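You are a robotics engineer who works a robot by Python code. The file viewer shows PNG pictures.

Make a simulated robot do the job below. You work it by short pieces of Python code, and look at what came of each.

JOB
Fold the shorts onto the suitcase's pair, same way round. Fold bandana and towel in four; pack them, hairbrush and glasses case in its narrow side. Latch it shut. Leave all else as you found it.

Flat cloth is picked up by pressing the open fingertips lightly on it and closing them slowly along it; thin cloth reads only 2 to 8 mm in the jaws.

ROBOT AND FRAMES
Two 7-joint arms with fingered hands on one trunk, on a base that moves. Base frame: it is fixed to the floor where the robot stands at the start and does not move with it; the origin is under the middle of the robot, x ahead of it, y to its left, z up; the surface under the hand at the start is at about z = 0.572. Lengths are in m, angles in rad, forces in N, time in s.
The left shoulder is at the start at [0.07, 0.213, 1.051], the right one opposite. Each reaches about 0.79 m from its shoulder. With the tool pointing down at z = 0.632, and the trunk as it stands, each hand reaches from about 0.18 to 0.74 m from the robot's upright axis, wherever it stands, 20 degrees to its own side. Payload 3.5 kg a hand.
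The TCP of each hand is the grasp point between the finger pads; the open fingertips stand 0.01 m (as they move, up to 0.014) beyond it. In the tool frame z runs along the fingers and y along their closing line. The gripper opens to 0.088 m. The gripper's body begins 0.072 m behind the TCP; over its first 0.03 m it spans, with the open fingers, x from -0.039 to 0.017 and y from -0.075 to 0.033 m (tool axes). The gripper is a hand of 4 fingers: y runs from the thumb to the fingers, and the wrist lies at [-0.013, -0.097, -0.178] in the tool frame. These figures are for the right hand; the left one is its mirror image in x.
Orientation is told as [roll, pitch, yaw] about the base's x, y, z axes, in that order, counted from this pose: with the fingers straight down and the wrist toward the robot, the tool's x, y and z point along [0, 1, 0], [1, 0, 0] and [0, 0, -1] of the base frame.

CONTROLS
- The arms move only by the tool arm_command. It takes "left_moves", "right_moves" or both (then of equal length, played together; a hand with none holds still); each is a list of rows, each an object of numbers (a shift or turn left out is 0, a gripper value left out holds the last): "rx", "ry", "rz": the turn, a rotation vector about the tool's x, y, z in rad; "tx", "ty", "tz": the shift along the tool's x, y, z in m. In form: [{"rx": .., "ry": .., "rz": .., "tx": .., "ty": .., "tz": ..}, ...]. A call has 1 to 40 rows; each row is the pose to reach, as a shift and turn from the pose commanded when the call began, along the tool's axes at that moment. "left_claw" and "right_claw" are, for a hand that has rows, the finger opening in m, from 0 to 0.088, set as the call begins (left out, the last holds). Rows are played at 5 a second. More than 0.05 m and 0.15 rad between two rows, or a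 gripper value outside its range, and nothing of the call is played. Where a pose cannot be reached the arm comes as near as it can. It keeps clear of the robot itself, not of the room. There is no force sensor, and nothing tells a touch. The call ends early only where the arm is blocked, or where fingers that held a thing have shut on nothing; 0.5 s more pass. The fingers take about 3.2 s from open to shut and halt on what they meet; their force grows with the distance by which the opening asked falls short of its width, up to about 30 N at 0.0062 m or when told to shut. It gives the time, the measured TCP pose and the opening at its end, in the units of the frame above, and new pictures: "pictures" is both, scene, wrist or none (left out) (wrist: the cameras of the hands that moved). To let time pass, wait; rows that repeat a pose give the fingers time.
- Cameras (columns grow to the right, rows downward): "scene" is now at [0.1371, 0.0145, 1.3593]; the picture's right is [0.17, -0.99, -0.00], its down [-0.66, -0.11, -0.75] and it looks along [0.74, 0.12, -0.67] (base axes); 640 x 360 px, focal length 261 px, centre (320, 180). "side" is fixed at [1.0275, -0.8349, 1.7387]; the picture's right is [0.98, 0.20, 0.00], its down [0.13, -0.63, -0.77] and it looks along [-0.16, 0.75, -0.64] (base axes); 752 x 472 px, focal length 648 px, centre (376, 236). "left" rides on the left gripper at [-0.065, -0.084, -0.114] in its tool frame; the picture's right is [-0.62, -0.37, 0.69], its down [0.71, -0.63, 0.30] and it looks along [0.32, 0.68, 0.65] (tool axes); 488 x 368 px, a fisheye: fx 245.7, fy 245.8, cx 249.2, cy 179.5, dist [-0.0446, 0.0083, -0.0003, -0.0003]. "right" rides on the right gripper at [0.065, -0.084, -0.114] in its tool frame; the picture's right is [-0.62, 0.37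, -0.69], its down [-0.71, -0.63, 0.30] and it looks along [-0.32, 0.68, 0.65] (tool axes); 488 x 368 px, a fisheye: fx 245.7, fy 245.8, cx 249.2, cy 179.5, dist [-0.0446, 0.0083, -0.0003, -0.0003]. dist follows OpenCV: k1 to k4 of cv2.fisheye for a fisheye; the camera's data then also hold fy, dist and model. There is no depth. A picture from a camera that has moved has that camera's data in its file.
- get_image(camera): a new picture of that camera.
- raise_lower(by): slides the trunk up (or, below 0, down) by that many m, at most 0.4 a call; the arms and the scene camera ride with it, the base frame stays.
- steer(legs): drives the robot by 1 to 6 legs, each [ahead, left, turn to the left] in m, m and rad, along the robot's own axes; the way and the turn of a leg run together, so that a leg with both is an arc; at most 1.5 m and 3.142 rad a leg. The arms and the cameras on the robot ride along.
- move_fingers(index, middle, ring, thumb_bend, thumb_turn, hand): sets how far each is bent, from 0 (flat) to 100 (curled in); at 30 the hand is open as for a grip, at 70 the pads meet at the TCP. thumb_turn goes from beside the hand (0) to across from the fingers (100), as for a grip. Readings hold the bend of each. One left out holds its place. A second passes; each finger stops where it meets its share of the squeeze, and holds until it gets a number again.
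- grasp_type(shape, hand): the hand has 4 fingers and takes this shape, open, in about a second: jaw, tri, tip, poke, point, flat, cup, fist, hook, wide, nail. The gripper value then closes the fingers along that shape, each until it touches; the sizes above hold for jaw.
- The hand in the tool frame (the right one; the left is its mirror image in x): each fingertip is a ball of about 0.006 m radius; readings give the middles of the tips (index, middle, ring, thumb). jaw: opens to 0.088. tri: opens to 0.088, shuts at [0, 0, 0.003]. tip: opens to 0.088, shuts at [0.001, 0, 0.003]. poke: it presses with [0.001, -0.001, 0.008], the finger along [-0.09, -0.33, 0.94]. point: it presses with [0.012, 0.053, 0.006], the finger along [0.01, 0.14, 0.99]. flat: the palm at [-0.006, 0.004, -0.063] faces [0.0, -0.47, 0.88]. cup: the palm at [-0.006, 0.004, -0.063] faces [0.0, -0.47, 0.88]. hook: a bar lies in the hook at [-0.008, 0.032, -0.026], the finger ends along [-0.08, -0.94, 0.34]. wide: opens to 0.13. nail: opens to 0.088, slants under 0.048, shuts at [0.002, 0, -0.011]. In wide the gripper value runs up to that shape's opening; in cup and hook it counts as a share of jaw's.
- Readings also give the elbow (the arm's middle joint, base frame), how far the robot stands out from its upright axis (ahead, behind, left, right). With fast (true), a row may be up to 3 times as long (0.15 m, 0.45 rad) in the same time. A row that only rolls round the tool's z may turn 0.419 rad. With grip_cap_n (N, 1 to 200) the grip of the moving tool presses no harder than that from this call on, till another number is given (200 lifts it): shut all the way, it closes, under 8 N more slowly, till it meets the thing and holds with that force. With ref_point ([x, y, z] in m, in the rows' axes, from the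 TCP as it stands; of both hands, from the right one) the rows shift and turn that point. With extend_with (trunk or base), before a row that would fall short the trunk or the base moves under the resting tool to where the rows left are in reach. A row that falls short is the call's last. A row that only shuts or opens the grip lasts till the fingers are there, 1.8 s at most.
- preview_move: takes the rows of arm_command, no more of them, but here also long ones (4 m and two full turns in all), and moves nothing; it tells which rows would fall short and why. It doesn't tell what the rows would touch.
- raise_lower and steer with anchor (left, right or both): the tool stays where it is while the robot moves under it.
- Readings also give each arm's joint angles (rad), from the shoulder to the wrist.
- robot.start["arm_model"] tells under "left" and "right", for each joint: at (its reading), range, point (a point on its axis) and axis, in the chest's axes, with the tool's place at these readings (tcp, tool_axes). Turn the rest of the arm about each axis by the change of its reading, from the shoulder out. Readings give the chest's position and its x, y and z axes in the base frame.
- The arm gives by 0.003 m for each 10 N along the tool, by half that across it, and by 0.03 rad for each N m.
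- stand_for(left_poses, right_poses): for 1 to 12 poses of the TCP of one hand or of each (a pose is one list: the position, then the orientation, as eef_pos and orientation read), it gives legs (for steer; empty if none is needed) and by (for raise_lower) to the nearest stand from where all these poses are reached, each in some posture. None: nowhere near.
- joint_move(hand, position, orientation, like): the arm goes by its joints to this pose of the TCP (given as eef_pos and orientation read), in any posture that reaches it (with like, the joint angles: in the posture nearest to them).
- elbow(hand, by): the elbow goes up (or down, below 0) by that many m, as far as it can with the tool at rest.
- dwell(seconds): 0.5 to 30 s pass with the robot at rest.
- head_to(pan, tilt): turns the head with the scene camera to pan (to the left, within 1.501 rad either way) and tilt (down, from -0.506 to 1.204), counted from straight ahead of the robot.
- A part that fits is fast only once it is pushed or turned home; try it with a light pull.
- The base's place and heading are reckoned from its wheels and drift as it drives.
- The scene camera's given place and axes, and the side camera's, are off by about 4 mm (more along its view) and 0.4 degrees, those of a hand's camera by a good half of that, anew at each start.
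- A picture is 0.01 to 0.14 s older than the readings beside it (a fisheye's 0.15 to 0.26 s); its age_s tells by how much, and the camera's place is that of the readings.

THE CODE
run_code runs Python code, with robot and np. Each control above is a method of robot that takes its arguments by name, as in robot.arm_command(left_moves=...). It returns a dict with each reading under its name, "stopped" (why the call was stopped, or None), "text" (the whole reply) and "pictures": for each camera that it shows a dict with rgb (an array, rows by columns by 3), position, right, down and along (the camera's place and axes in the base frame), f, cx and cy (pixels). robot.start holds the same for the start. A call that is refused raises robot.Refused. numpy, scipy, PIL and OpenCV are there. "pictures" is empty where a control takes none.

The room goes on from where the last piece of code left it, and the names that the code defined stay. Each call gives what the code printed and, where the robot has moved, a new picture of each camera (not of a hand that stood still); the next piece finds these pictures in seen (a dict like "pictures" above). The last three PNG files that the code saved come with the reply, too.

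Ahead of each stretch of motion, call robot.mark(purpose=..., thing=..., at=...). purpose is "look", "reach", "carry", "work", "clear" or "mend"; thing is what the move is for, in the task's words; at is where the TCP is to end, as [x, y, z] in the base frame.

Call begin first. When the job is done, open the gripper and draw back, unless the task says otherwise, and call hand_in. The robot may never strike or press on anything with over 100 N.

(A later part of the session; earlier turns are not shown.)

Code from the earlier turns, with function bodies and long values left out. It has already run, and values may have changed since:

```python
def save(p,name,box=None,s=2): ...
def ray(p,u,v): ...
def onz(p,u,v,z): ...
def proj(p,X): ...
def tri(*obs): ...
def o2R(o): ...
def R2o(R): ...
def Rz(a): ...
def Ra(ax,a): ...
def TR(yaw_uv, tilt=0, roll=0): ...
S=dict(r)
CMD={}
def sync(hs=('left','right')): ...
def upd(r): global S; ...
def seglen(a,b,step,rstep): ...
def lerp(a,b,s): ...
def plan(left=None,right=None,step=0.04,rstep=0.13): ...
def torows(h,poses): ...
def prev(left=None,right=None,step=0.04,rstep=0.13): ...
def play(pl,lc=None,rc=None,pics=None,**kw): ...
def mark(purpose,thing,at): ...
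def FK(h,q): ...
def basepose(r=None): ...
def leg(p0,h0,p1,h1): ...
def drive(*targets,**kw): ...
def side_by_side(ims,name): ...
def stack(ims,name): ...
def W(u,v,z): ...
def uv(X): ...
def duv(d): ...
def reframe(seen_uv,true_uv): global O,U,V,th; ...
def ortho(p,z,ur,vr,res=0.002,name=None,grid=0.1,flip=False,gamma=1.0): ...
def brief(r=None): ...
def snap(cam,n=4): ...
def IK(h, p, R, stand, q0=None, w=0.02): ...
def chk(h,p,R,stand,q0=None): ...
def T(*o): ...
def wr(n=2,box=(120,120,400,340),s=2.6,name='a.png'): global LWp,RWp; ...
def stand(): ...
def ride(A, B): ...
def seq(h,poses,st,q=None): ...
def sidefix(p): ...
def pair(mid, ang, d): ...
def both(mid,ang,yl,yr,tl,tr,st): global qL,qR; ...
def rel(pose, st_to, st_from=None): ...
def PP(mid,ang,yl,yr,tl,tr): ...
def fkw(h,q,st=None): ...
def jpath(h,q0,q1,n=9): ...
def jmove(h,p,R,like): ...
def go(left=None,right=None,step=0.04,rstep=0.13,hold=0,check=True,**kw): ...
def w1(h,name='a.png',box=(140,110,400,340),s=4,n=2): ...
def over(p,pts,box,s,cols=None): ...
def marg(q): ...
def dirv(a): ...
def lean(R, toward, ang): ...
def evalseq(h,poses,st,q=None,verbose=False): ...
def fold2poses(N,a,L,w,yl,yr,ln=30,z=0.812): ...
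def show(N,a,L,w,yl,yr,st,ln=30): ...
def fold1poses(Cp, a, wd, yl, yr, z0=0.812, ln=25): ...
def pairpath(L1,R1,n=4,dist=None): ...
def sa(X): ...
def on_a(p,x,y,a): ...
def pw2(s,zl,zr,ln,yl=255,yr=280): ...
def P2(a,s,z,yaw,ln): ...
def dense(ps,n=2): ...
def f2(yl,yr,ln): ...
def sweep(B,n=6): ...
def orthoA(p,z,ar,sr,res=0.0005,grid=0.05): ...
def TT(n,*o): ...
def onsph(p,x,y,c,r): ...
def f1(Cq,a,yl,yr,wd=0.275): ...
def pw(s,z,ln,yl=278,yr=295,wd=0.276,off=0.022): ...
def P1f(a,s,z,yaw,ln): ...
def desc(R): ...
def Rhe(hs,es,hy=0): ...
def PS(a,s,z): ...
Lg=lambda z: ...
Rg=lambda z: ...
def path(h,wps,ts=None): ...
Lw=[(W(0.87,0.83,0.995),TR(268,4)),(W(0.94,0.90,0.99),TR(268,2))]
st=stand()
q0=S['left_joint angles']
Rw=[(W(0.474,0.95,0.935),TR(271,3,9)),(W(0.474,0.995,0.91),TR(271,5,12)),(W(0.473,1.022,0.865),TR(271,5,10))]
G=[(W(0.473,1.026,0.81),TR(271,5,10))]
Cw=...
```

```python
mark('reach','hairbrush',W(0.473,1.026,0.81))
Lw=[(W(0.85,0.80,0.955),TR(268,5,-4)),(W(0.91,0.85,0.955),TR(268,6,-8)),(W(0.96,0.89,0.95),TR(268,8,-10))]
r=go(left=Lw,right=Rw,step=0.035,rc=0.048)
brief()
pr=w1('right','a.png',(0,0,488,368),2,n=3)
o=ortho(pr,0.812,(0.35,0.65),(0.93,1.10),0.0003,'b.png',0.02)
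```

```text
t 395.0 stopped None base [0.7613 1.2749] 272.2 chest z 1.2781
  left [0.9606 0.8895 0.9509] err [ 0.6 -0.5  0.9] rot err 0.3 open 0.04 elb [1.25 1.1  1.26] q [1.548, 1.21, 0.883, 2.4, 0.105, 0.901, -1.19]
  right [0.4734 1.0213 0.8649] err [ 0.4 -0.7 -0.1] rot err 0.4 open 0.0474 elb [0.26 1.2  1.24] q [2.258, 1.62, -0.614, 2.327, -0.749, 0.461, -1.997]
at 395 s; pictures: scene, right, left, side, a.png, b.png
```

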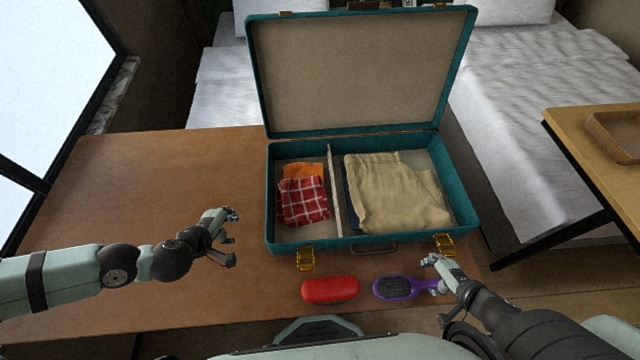

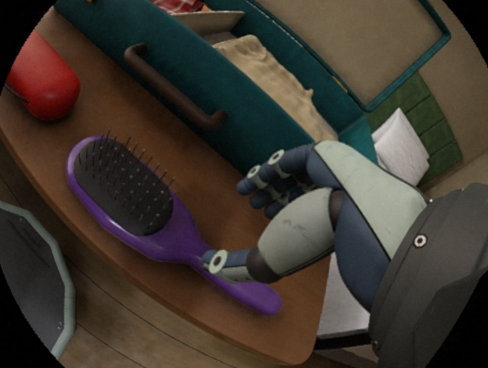

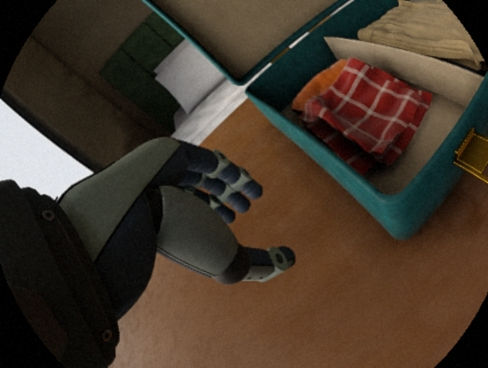

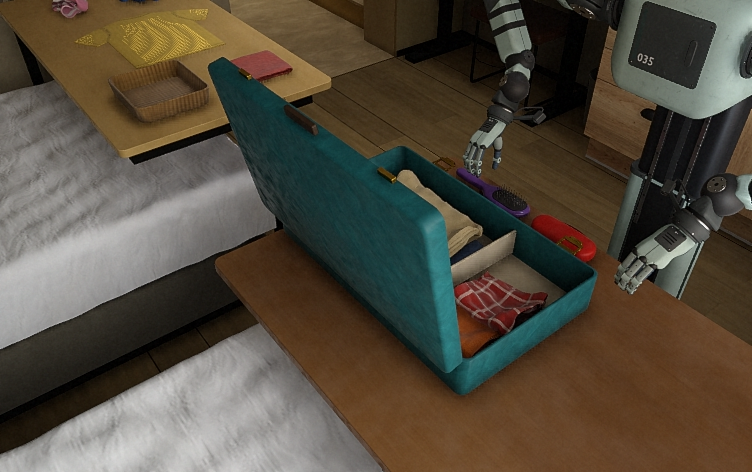

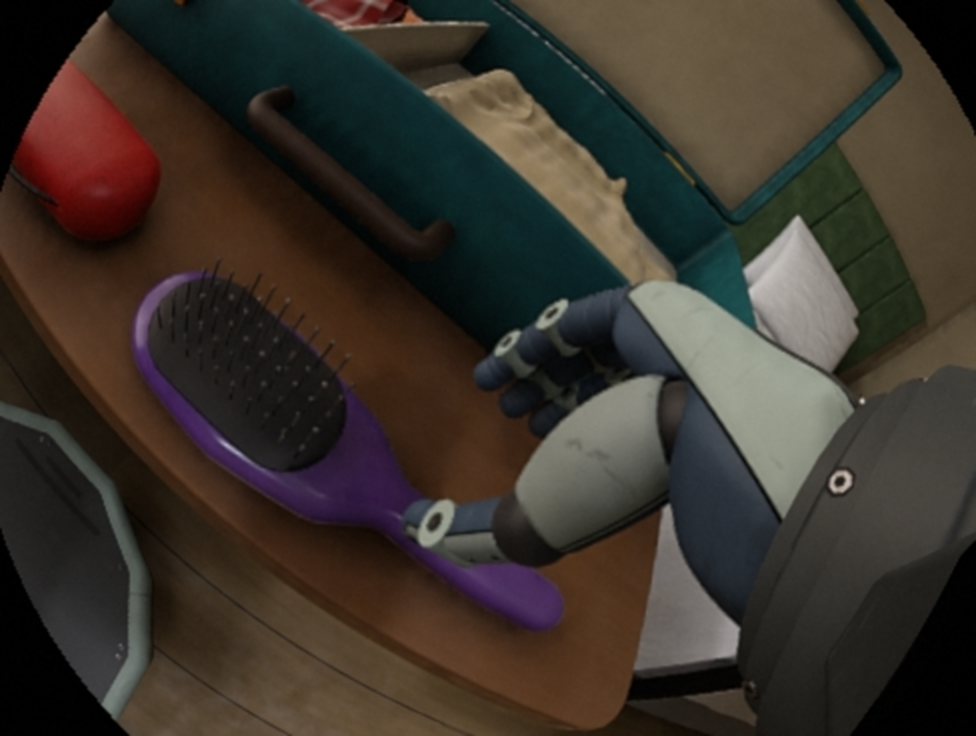

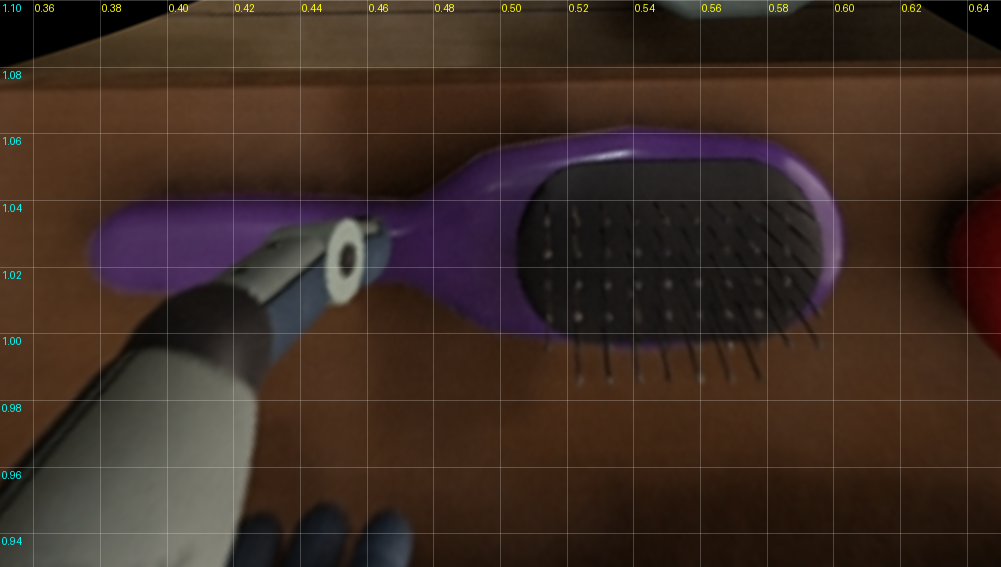

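```python
mark('reach','hairbrush',W(0.468,1.0275,0.811))
r=go(right=[(W(0.469,1.0275,0.83),TR(271,4,10)),(W(0.468,1.0275,0.811),TR(271,4,10))],step=[0.02,0.012])
brief()
r=go(right=[CMD['right']],rc=0.0,grip_cap_n=24,hold=2)
brief()
pr=w1('right','a.png',(0,0,488,368),2,n=2)
```

```text
t 396.3 stopped None base [0.7613 1.2749] 272.2 chest z 1.2774
  left [0.9608 0.8902 0.9516] err [0.8 0.2 1.6] rot err 0.2 open 0.04 elb [1.25 1.1  1.26] q [1.552, 1.21, 0.885, 2.402, 0.113, 0.902, -1.183]
  right [0.469  1.0276 0.8114] err [1.  0.1 0.4] rot err 0.4 open 0.0474 elb [0.27 1.24 1.2 ] q [2.382, 1.827, -0.653, 2.136, -0.585, 0.384, -2.014]
t 399.1 stopped None base [0.7613 1.2749] 272.2 chest z 1.2774
  left [0.9606 0.8903 0.9513] err [0.6 0.3 1.3] rot err 0.2 open 0.04 elb [1.25 1.1  1.26] q [1.552, 1.208, 0.885, 2.402, 0.112, 0.902, -1.183]
  right [0.4682 1.0281 0.8116] err [0.2 0.6 0.6] rot err 0.3 open 0.0139 elb [0.27 1.24 1.2 ] q [2.381, 1.824, -0.651, 2.135, -0.586, 0.38, -2.011]
at 399 s; pictures: scene, right, side, a.png
```

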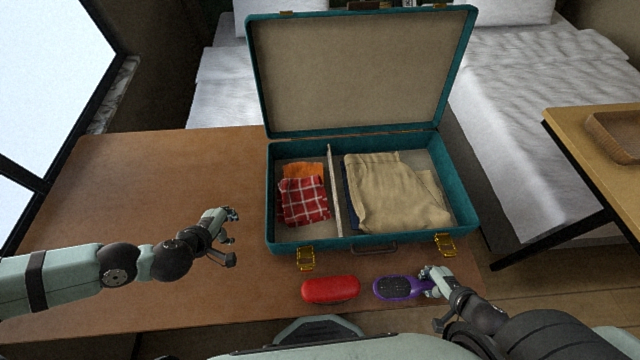

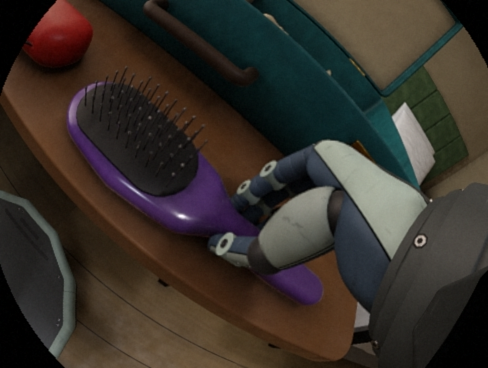

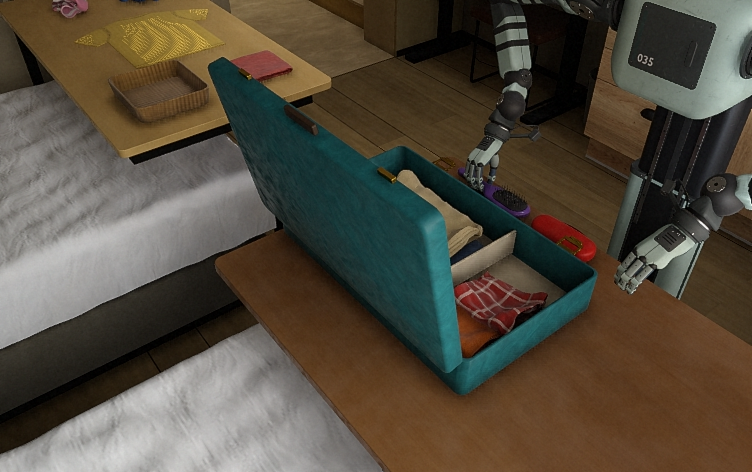

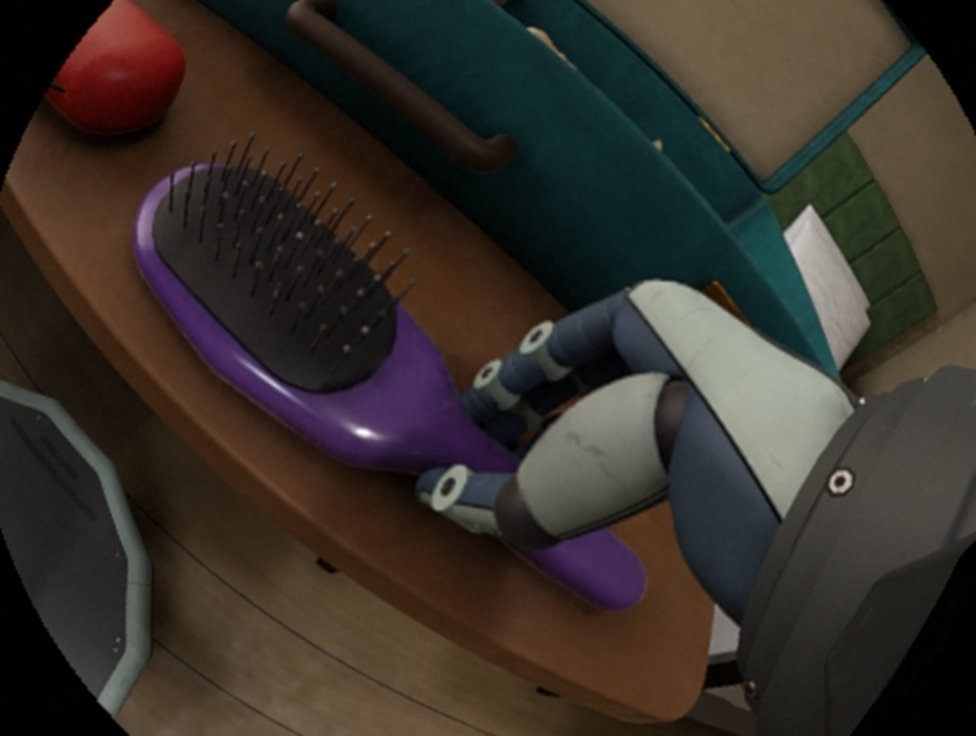

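```python
mark('carry','hairbrush',W(0.822,0.76,0.85))
r=go(right=[(W(0.468,1.028,0.835),TR(271,4,10)),(W(0.47,1.028,0.875),TR(272,4,10)),(W(0.474,1.022,0.915),TR(278,4,11))],step=[0.012,0.02,0.022])
brief()
pr=w1('right','a.png',(0,0,488,368),2,n=2)
```

```text
t 401.2 stopped None base [0.7613 1.2748] 272.2 chest z 1.2774
  left [0.9608 0.8899 0.9512] err [ 0.8 -0.1  1.2] rot err 0.3 open 0.04 elb [1.25 1.1  1.26] q [1.552, 1.21, 0.885, 2.403, 0.11, 0.904, -1.187]
  right [0.4747 1.0223 0.915 ] err [0.7 0.3 0. ] rot err 0.4 open 0.013 elb [0.27 1.12 1.31] q [2.248, 1.248, -0.775, 2.459, -0.949, 0.372, -1.902]
at 401 s; pictures: scene, right, side, a.png
```

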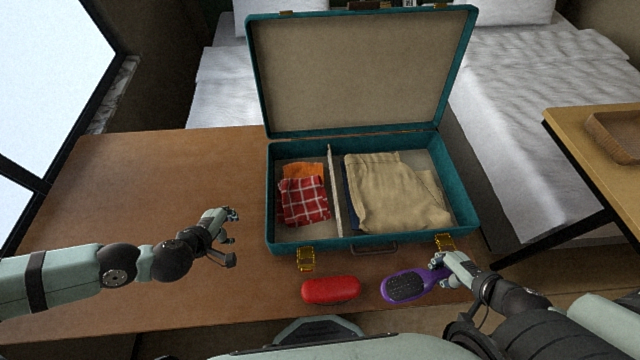

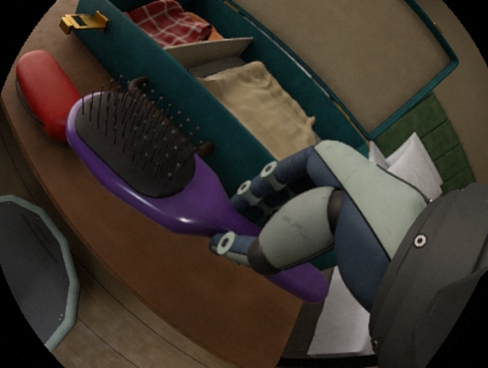

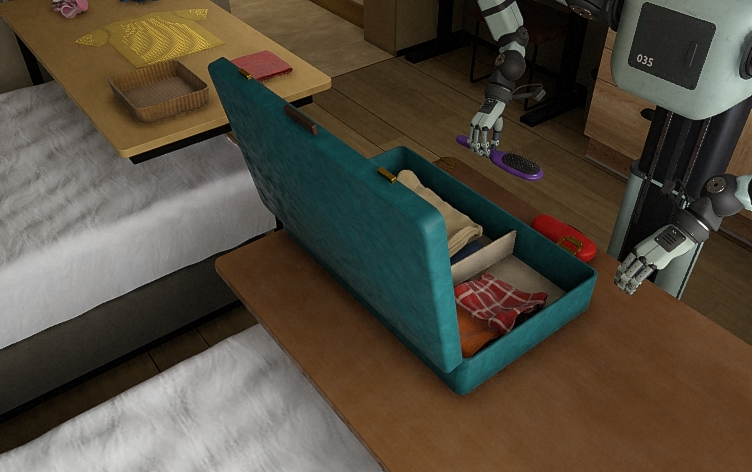

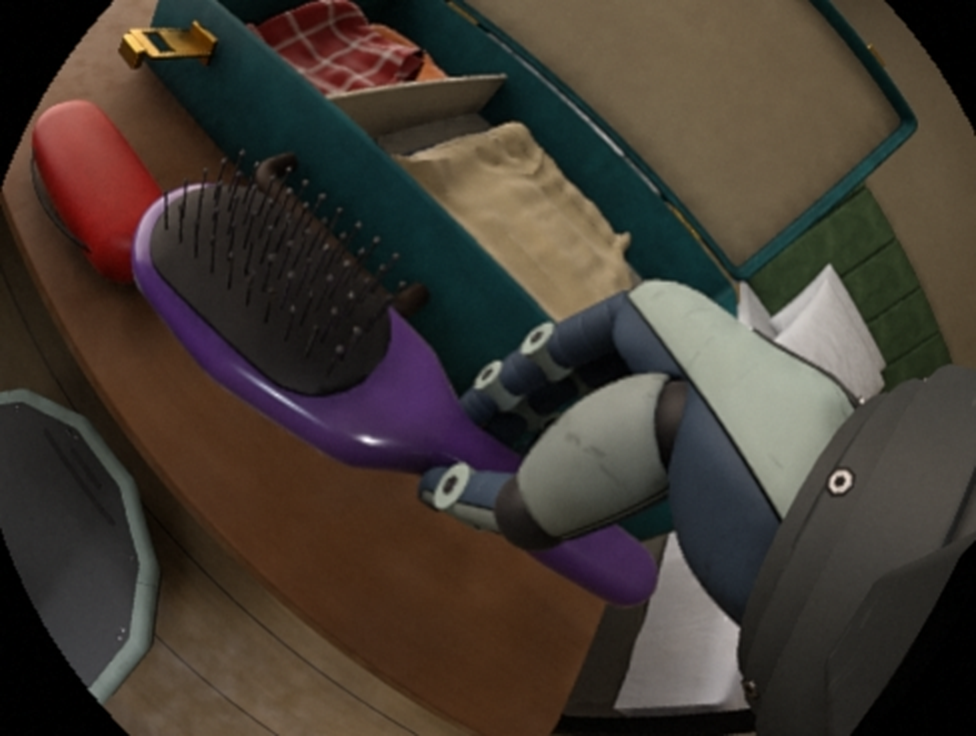

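```python
Cw=[(W(0.51,0.98,0.945),TR(295,4,13)),(W(0.60,0.90,0.955),TR(320,4,13)),(W(0.72,0.81,0.955),TR(345,4,12)),(W(0.815,0.75,0.935),TR(360,4,12)),(W(0.824,0.745,0.905),TR(361.5,4,12))]
r=go(right=Cw,step=0.03,rstep=0.11)
brief()
pr=w1('right','a.png',(0,0,488,368),2,n=2)
pd=sidefix(snap('side',4)); save(pd,'b.png',(430,205,620,365),5)
ps=snap('scene',4); o=ortho(ps,0.892,(0.6,0.95),(0.52,0.95),0.0005,'c.png',0.05,gamma=0.7)
```

```text
STOPPED stopped in row 9 (right hand): the held thing left the tool; the commanded pose is now the measured one
t 403.4 stopped stopped in row 9 (right hand): the held thing left the tool; the commanded pose is now the measured one base [0.7613 1.2748] 272.2 chest z 1.2774
  left [0.9619 0.8899 0.9509] err [ 1.9 -0.1  0.9] rot err 0.3 open 0.04 elb [1.25 1.1  1.26] q [1.55, 1.211, 0.885, 2.407, 0.108, 0.906, -1.19]
  right [0.6178 0.8888 0.9545] err [-206.2  143.8   49.5] rot err 38.3 open 0.0 elb [0.41 0.96 1.39] q [2.136, 0.525, -0.035, 2.15, -0.503, 0.037, -1.326]
t 403.4 stopped stopped in row 9 (right hand): the held thing left the tool; the commanded pose is now the measured one base [0.7613 1.2748] 272.2 chest z 1.2774
  left [0.9619 0.8899 0.9509] err [ 1.9 -0.1  0.9] rot err 0.3 open 0.04 elb [1.25 1.1  1.26] q [1.55, 1.211, 0.885, 2.407, 0.108, 0.906, -1.19]
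  right [0.6178 0.8888 0.9545] err [0. 0. 0.] rot err 0.0 open 0.0 elb [0.41 0.96 1.39] q [2.136, 0.525, -0.035, 2.15, -0.503, 0.037, -1.326]
at 403 s; pictures: scene, right, side, a.png, b.png, c.png
```

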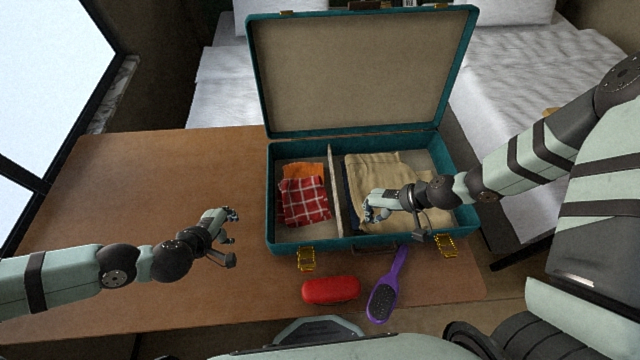

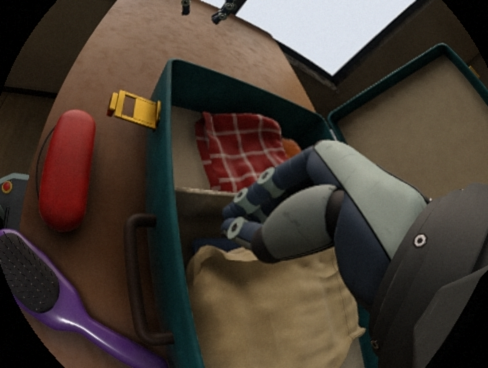

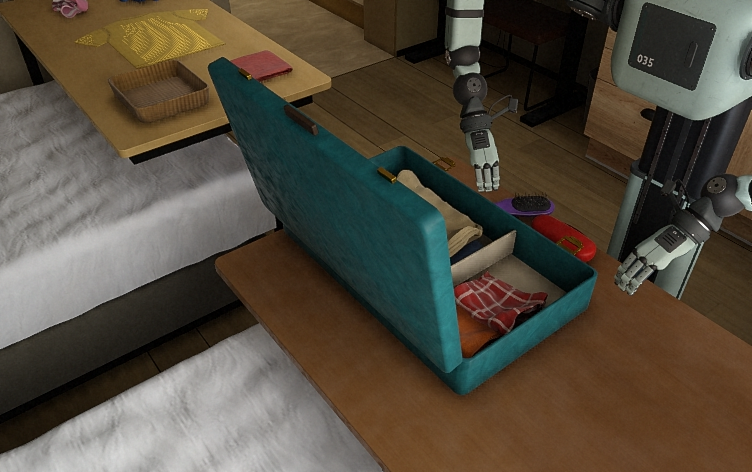

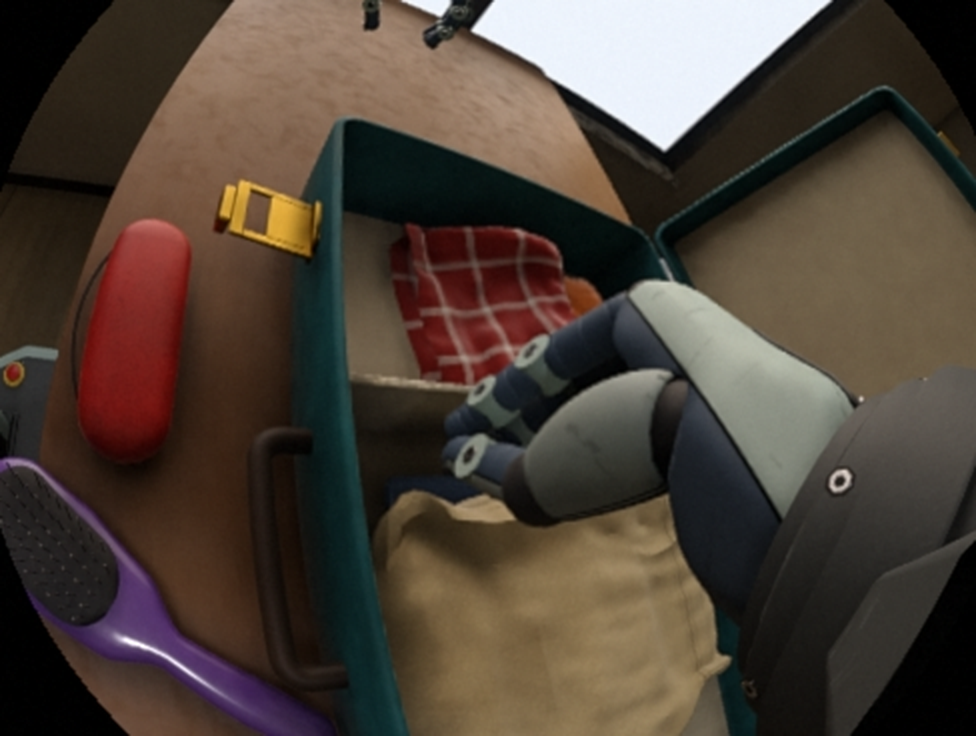

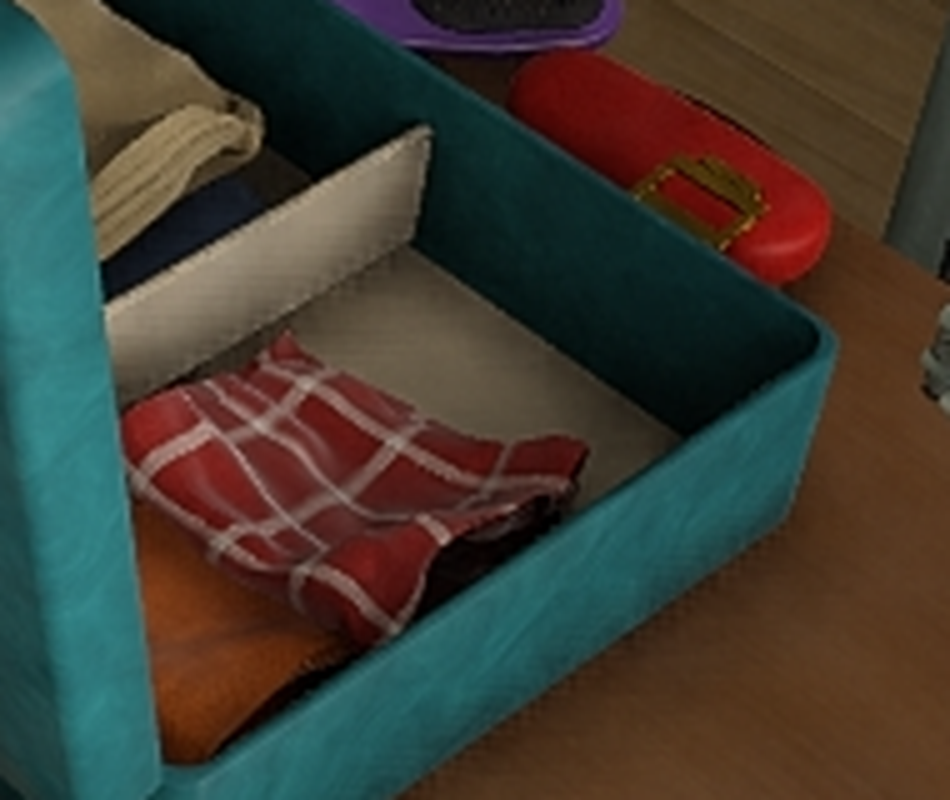

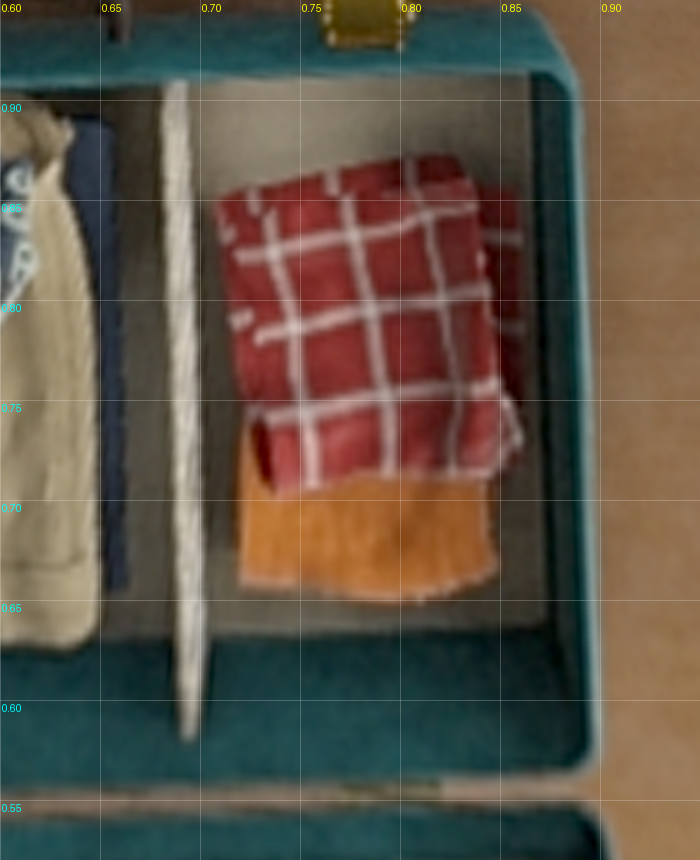

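```python
ps=snap('scene',5); pr=snap('right',3); pd=sidefix(snap('side',4))
o=ortho(ps,0.807,(0.42,0.84),(0.86,1.16),0.0004,'a.png',0.02)
o=ortho(pr,0.807,(0.42,0.84),(0.86,1.16),0.0004,'b.png',0.02)
save(pd,'c.png',(470,170,600,260),8)
```

```text
at 403 s; pictures: a.png, b.png, c.png
```

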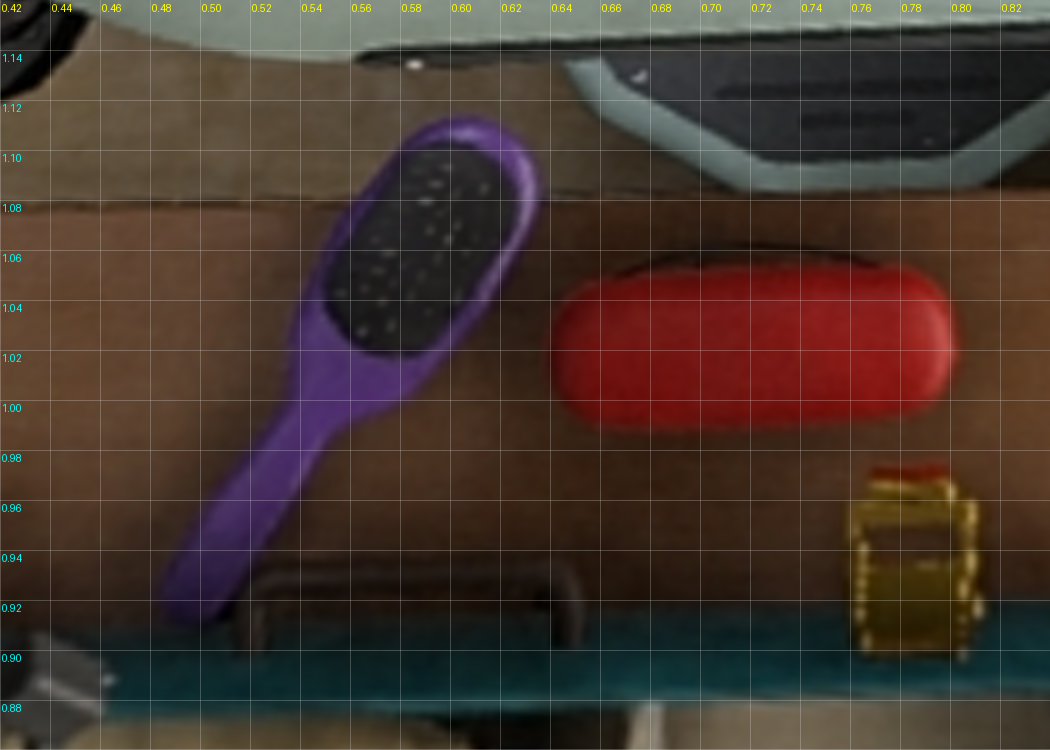

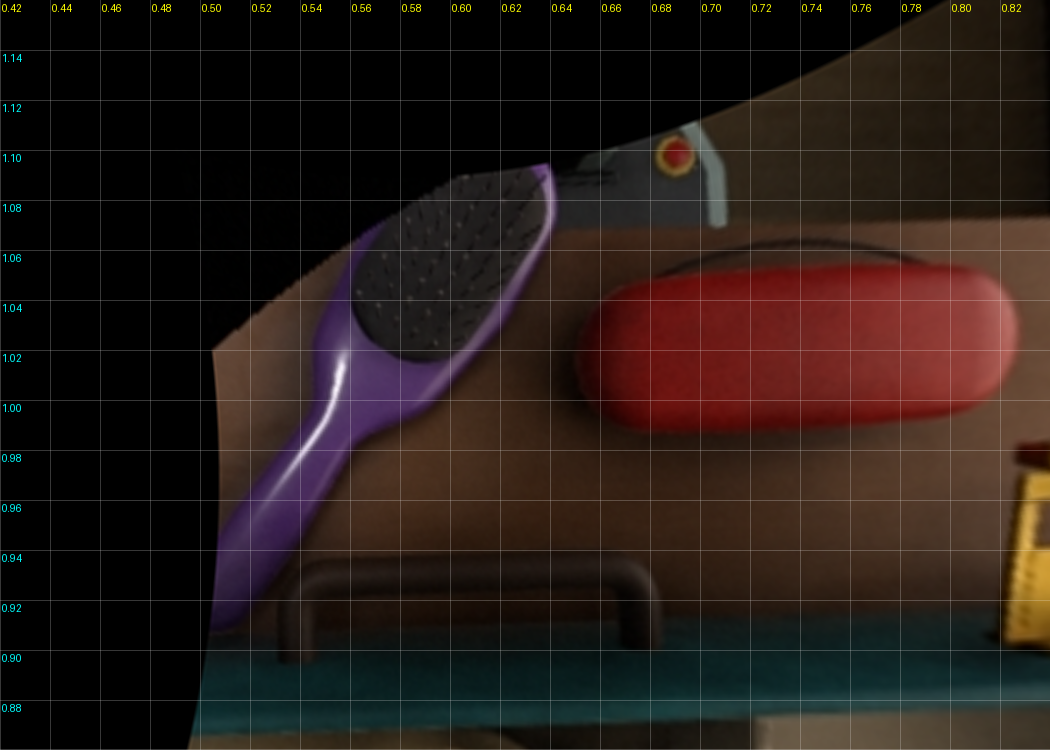

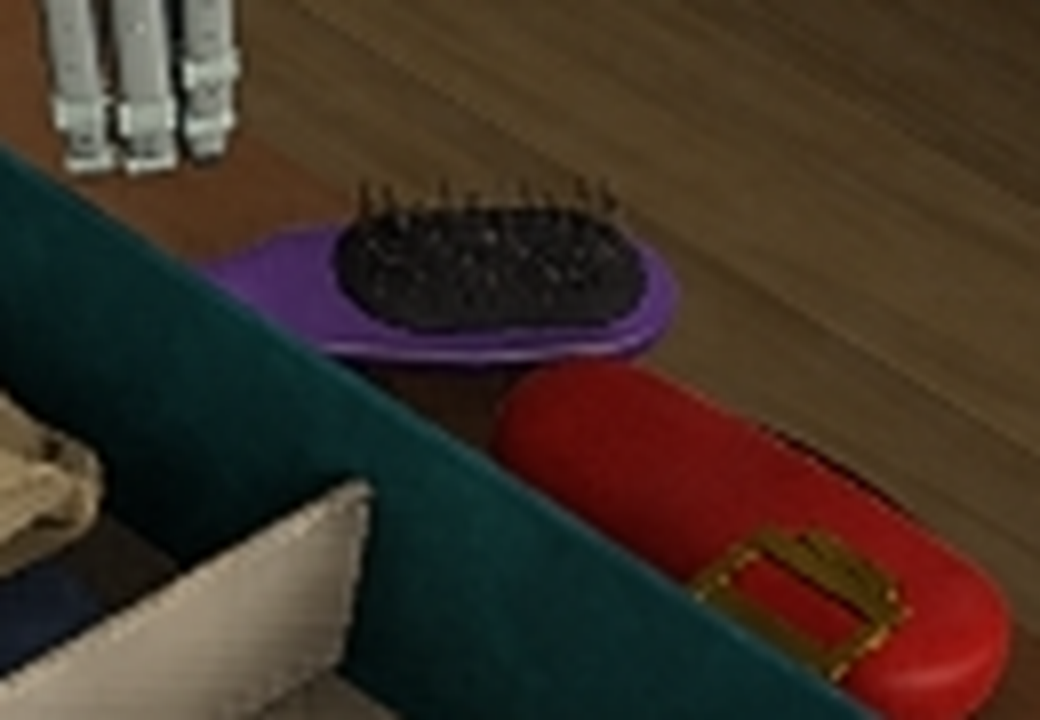

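```python
brief()
st=stand()
ax=dirv(58.5)
g=np.array([0.574,1.031])
def RB(t=0,r_=0,y=328.5): return TR(y,t,r_)
P=[(W(0.595,0.96,0.93),RB(8,6)),(W(0.578,1.015,0.885),RB(5,6)),(W(0.574,1.031,0.85),RB(0,6)),(W(0.574,1.031,0.807),RB(0,6)),(W(0.582,1.044,0.83),RB(0,6)),(W(0.582,1.044,0.88),RB(5,0)),(W(0.60,1.02,0.925),RB(10,0)),(W(0.68,0.92,0.945),RB(5,6,345)),(W(0.812,0.80,0.93),RB(3,6,361)),(W(0.812,0.80,0.84),RB(3,6,361))]
for s in [st,(st[0],st[1]+0.04,st[2],st[3]),(st[0],st[1]+0.08,st[2],st[3])]:
    print(np.round(s,3)); evalseq('right',P,s,q=np.array(S['right_joint angles']),verbose=True)
```

```text
t 403.4 stopped stopped in row 9 (right hand): the held thing left the tool; the commanded pose is now the measured one base [0.7613 1.2748] 272.2 chest z 1.2774
  left [0.9619 0.8899 0.9509] err [ 1.9 -0.1  0.9] rot err 0.3 open 0.04 elb [1.25 1.1  1.26] q [1.55, 1.211, 0.885, 2.407, 0.108, 0.906, -1.19]
  right [0.6178 0.8888 0.9545] err [0. 0. 0.] rot err 0.0 open 0.0 elb [0.41 0.96 1.39] q [2.136, 0.525, -0.035, 2.15, -0.503, 0.037, -1.326]
[  0.761   1.275 272.211   1.277]
right [0.595 0.96  0.93 ] err 0.000 0.00 [ 2.03  0.73 -0.18  2.34 -0.64  0.16 -1.87] [0.36 0.98 1.35]
right [0.578 1.015 0.885] err 0.000 0.00 [ 1.8   0.83 -0.18  2.33 -0.7   0.22 -2.09] [0.34 0.99 1.3 ]
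right [0.574 1.031 0.85 ] err 0.000 0.00 [ 1.65  0.78 -0.09  2.27 -0.68  0.31 -2.06] [0.35 0.97 1.27]
right [0.574 1.031 0.807] err 0.000 0.00 [ 1.46  0.74  0.01  2.12 -0.72  0.31 -2.03] [0.36 0.97 1.23]
right [0.582 1.044 0.83 ] err 0.000 0.00 [ 1.51  0.77 -0.02  2.23 -0.73  0.35 -2.1 ] [0.35 0.97 1.24]
right [0.582 1.044 0.88 ] err 0.000 0.00 [ 1.62  0.92 -0.14  2.42 -0.84  0.35 -2.41] [0.32 1.01 1.26]
right [0.6   1.02  0.925] err 0.003 0.01 [ 1.66  0.51 -0.42  2.49 -1.33  0.29 -2.35] [0.41 0.93 1.27]
right [0.68  0.92  0.945] err 0.000 0.00 [ 2.03 -0.   -0.21  2.16 -0.94  0.13 -1.45] [0.56 0.92 1.38]
right [0.812 0.8   0.93 ] err 0.000 0.00 [ 1.84 -0.2   0.05  1.33 -0.75 -0.32 -1.  ] [0.62 0.91 1.33]
right [0.812 0.8   0.84 ] err 0.000 0.00 [ 1.53 -0.18  0.04  1.05 -0.7  -0.34 -1.05] [0.62 0.91 1.24]
[  0.761   1.315 272.211   1.277]
right [0.595 0.96  0.93 ] err 0.000 0.00 [ 2.04  0.65 -0.13  2.22 -0.62  0.1  -1.71] [0.38 1.01 1.36]
right [0.578 1.015 0.885] err 0.000 0.00 [ 1.85  0.73 -0.15  2.24 -0.68  0.18 -1.91] [0.36 1.01 1.31]
right [0.574 1.031 0.85 ] err 0.000 0.00 [ 1.72  0.68 -0.08  2.19 -0.65  0.26 -1.88] [0.37 1.   1.28]
right [0.574 1.031 0.807] err 0.000 0.00 [ 1.54  0.66  0.    2.04 -0.68  0.26 -1.87] [0.38 0.99 1.24]
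right [0.582 1.044 0.83 ] err 0.000 0.00 [ 1.6   0.67 -0.03  2.16 -0.68  0.31 -1.92] [0.38 0.99 1.26]
right [0.582 1.044 0.88 ] err 0.000 0.00 [ 1.73  0.8  -0.14  2.35 -0.79  0.34 -2.19] [0.35 1.02 1.28]
right [0.6   1.02  0.925] err 0.000 0.00 [ 1.91  0.78 -0.19  2.43 -0.79  0.3  -2.15] [0.35 1.02 1.32]
right [0.68  0.92  0.945] err 0.000 0.00 [ 2.04  0.34  0.12  2.04 -0.47 -0.04 -1.48] [0.47 0.97 1.38]
right [0.812 0.8   0.93 ] err 0.000 0.00 [ 1.73 -0.01  0.4   1.15 -0.37 -0.58 -1.23] [0.58 0.94 1.3 ]
right [0.812 0.8   0.84 ] err 0.000 0.00 [ 1.42 -0.05  0.4   0.83 -0.37 -0.63 -1.3 ] [0.59 0.95 1.21]
[  0.761   1.355 272.211   1.277]
right [0.595 0.96  0.93 ] err 0.000 0.00 [ 2.03  0.6  -0.07  2.09 -0.6   0.04 -1.57] [0.39 1.04 1.36]
right [0.578 1.015 0.885] err 0.000 0.00 [ 1.88  0.66 -0.11  2.14 -0.65  0.13 -1.75] [0.38 1.04 1.32]
right [0.574 1.031 0.85 ] err 0.000 0.00 [ 1.76  0.61 -0.06  2.09 -0.61  0.2  -1.73] [0.39 1.02 1.3 ]
right [0.574 1.031 0.807] err 0.000 0.00 [ 1.59  0.59  0.01  1.94 -0.64  0.2  -1.72] [0.4  1.02 1.25]
right [0.582 1.044 0.83 ] err 0.000 0.00 [ 1.66  0.6  -0.02  2.07 -0.64  0.25 -1.76] [0.39 1.02 1.27]
right [0.582 1.044 0.88 ] err 0.000 0.00 [ 1.8   0.7  -0.12  2.26 -0.74  0.31 -2.  ] [0.37 1.04 1.3 ]
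right [0.6   1.02  0.925] err 0.000 0.00 [ 1.96  0.69 -0.15  2.32 -0.74  0.26 -1.95] [0.37 1.05 1.34]
right [0.68  0.92  0.945] err 0.000 0.00 [ 2.01  0.31  0.14  1.88 -0.49 -0.15 -1.39] [0.47 1.   1.37]
right [0.812 0.8   0.93 ] err 0.000 0.00 [ 1.6  -0.03  0.46  0.84 -0.35 -0.77 -1.23] [0.58 0.98 1.26]
right [0.812 0.8   0.84 ] err 0.001 0.00 [ 1.18 -0.15  0.65  0.24 -0.08 -1.   -1.55] [0.62 1.02 1.15]
at 403 s; pictures: none, as the robot has not moved
```

```python
P=[(W(0.595,0.98,0.93),RB(4,6)),(W(0.578,1.02,0.885),RB(2,6)),(W(0.574,1.031,0.807),RB(0,6)),(W(0.568,1.05,0.825),RB(0,6)),(W(0.566,1.05,0.88),RB(0,6)),(W(0.568,1.04,0.92),RB(5,6)),(W(0.60,0.99,0.94),RB(5,6,335)),(W(0.70,0.90,0.945),RB(3,6,348)),(W(0.812,0.80,0.93),RB(3,6,361)),(W(0.812,0.80,0.84),RB(3,6,361))]
Cq=[(W(0.85,0.97,0.94),TR(268,8,-10)),(W(0.73,1.01,0.915),TR(271,5,-8)),(W(0.712,1.022,0.87),TR(272,3,-6)),(W(0.712,1.022,0.812),TR(272,3,-6)),(W(0.712,1.022,0.92),TR(272,3,-6)),(W(0.72,0.95,0.945),TR(250,3,-6)),(W(0.735,0.86,0.95),TR(220,3,-6)),(W(0.75,0.74,0.93),TR(181,3,-6)),(W(0.75,0.74,0.85),TR(181,3,-6))]
for s in [(0.76,1.325,272,1.277),(0.74,1.33,272,1.277),(0.72,1.335,272,1.277),(0.72,1.335,278,1.277),(0.70,1.33,276,1.277)]:
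    print(s,np.round(evalseq('right',P,s,q=np.array(S['right_joint angles']))[:2],3),np.round(evalseq('left',Cq[:7],s,q=np.array(S['left_joint angles']))[:2],3),np.round(evalseq('left',Cq,s,q=np.array(S['left_joint angles']))[:2],3))
evalseq('left',Cq,(0.74,1.33,272,1.277),q=np.array(S['left_joint angles']),verbose=True);
```

```text
(0.76, 1.325, 272, 1.277) [0.143 0.   ] [0.082 0.   ] [0.082 0.019]
(0.74, 1.33, 272, 1.277) [0.13 0.  ] [0.069 0.   ] [0.069 0.02 ]
(0.72, 1.335, 272, 1.277) [0.125 0.   ] [0.02 0.  ] [0.02  0.021]
(0.72, 1.335, 278, 1.277) [0.079 0.   ] [0.02 0.  ] [0.02  0.038]
(0.7, 1.33, 276, 1.277) [0.065 0.   ] [0.02 0.  ] [0.02  0.026]
left [0.85 0.97 0.94] err 0.000 0.00 [ 1.26  0.88  1.07  2.44  0.05  1.29 -1.15] [1.17 1.08 1.2 ]
left [0.73  1.01  0.915] err 0.000 0.00 [ 0.9   0.4   1.28  2.24 -0.11  1.7  -1.34] [1.05 1.05 1.09]
left [0.712 1.022 0.87 ] err 0.000 0.00 [ 0.84  0.3   1.22  2.08 -0.11  1.68 -1.29] [1.02 1.05 1.08]
left [0.712 1.022 0.812] err 0.000 0.00 [ 0.87  0.24  1.07  1.9  -0.15  1.54 -1.16] [1.01 1.05 1.08]
left [0.712 1.022 0.92 ] err 0.000 0.00 [ 0.85  0.3   1.31  2.21 -0.22  1.81 -1.46] [1.02 1.05 1.08]
left [0.72  0.95  0.945] err 0.000 0.00 [ 0.16  0.22  2.31  2.18  0.07  1.46 -2.51] [1.   1.2  0.99]
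left [0.735 0.86  0.95 ] err 0.000 0.00 [ 0.68  0.27  2.5   1.68  1.3   0.7  -1.85] [1.02 1.06 1.07]
left [0.75 0.74 0.93] err 0.000 0.00 [ 1.4  -0.1   0.82  0.35  0.29 -1.11 -1.82] [0.91 0.98 1.21]
left [0.75 0.74 0.85] err 0.013 0.06 [ 1.2  -0.13  0.69  0.2   0.   -1.04 -1.67] [0.91 1.   1.15]
at 403 s; pictures: none, as the robot has not moved
```

```python
mark('mend','hairbrush',W(0.574,1.031,0.807))
r=drive((0.76,1.325,272.2))
r=go(right=[(W(0.595,0.985,0.935),RB(3,8)),(W(0.579,1.02,0.895),RB(1,6)),(W(0.575,1.029,0.868),RB(0,6))],step=0.016,rc=0.084,hold=1)
brief()
pr=w1('right','a.png',(0,0,488,368),2,n=3)
o=ortho(pr,0.807,(0.44,0.72),(0.89,1.14),0.0003,'b.png',0.02)
ps=snap('scene',3); o=ortho(ps,0.807,(0.42,0.84),(0.86,1.16),0.0004,'c.png',0.02)
```

```text
[[-0.05   0.001 -0.   ]]
t 404.9 stopped None base [0.7625 1.3298] 271.9 chest z 1.2774
  left [0.9607 0.9426 0.9514] err [0. 0. 0.] rot err 0.0 open 0.04 elb [1.25 1.15 1.26] q [1.55, 1.21, 0.885, 2.403, 0.11, 0.904, -1.187]
  right [0.6168 0.941  0.9556] err [0. 0. 0.] rot err 0.0 open 0.0 elb [0.41 1.01 1.39] q [2.136, 0.525, -0.035, 2.15, -0.503, 0.038, -1.325]
t 407.5 stopped None base [0.7624 1.3296] 271.9 chest z 1.2777
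  left [0.9603 0.941  0.9512] err [-0.3 -1.5 -0.2] rot err 0.1 open 0.04 elb [1.25 1.15 1.26] q [1.55, 1.211, 0.885, 2.405, 0.108, 0.906, -1.189]
  right [0.5748 1.0283 0.8681] err [-0.2 -0.7  0.1] rot err 0.2 open 0.0812 elb [0.38 1.01 1.31] q [1.826, 0.648, -0.106, 2.21, -0.614, 0.239, -1.81]
at 407 s; pictures: scene, right, left, side, a.png, b.png, c.png
```

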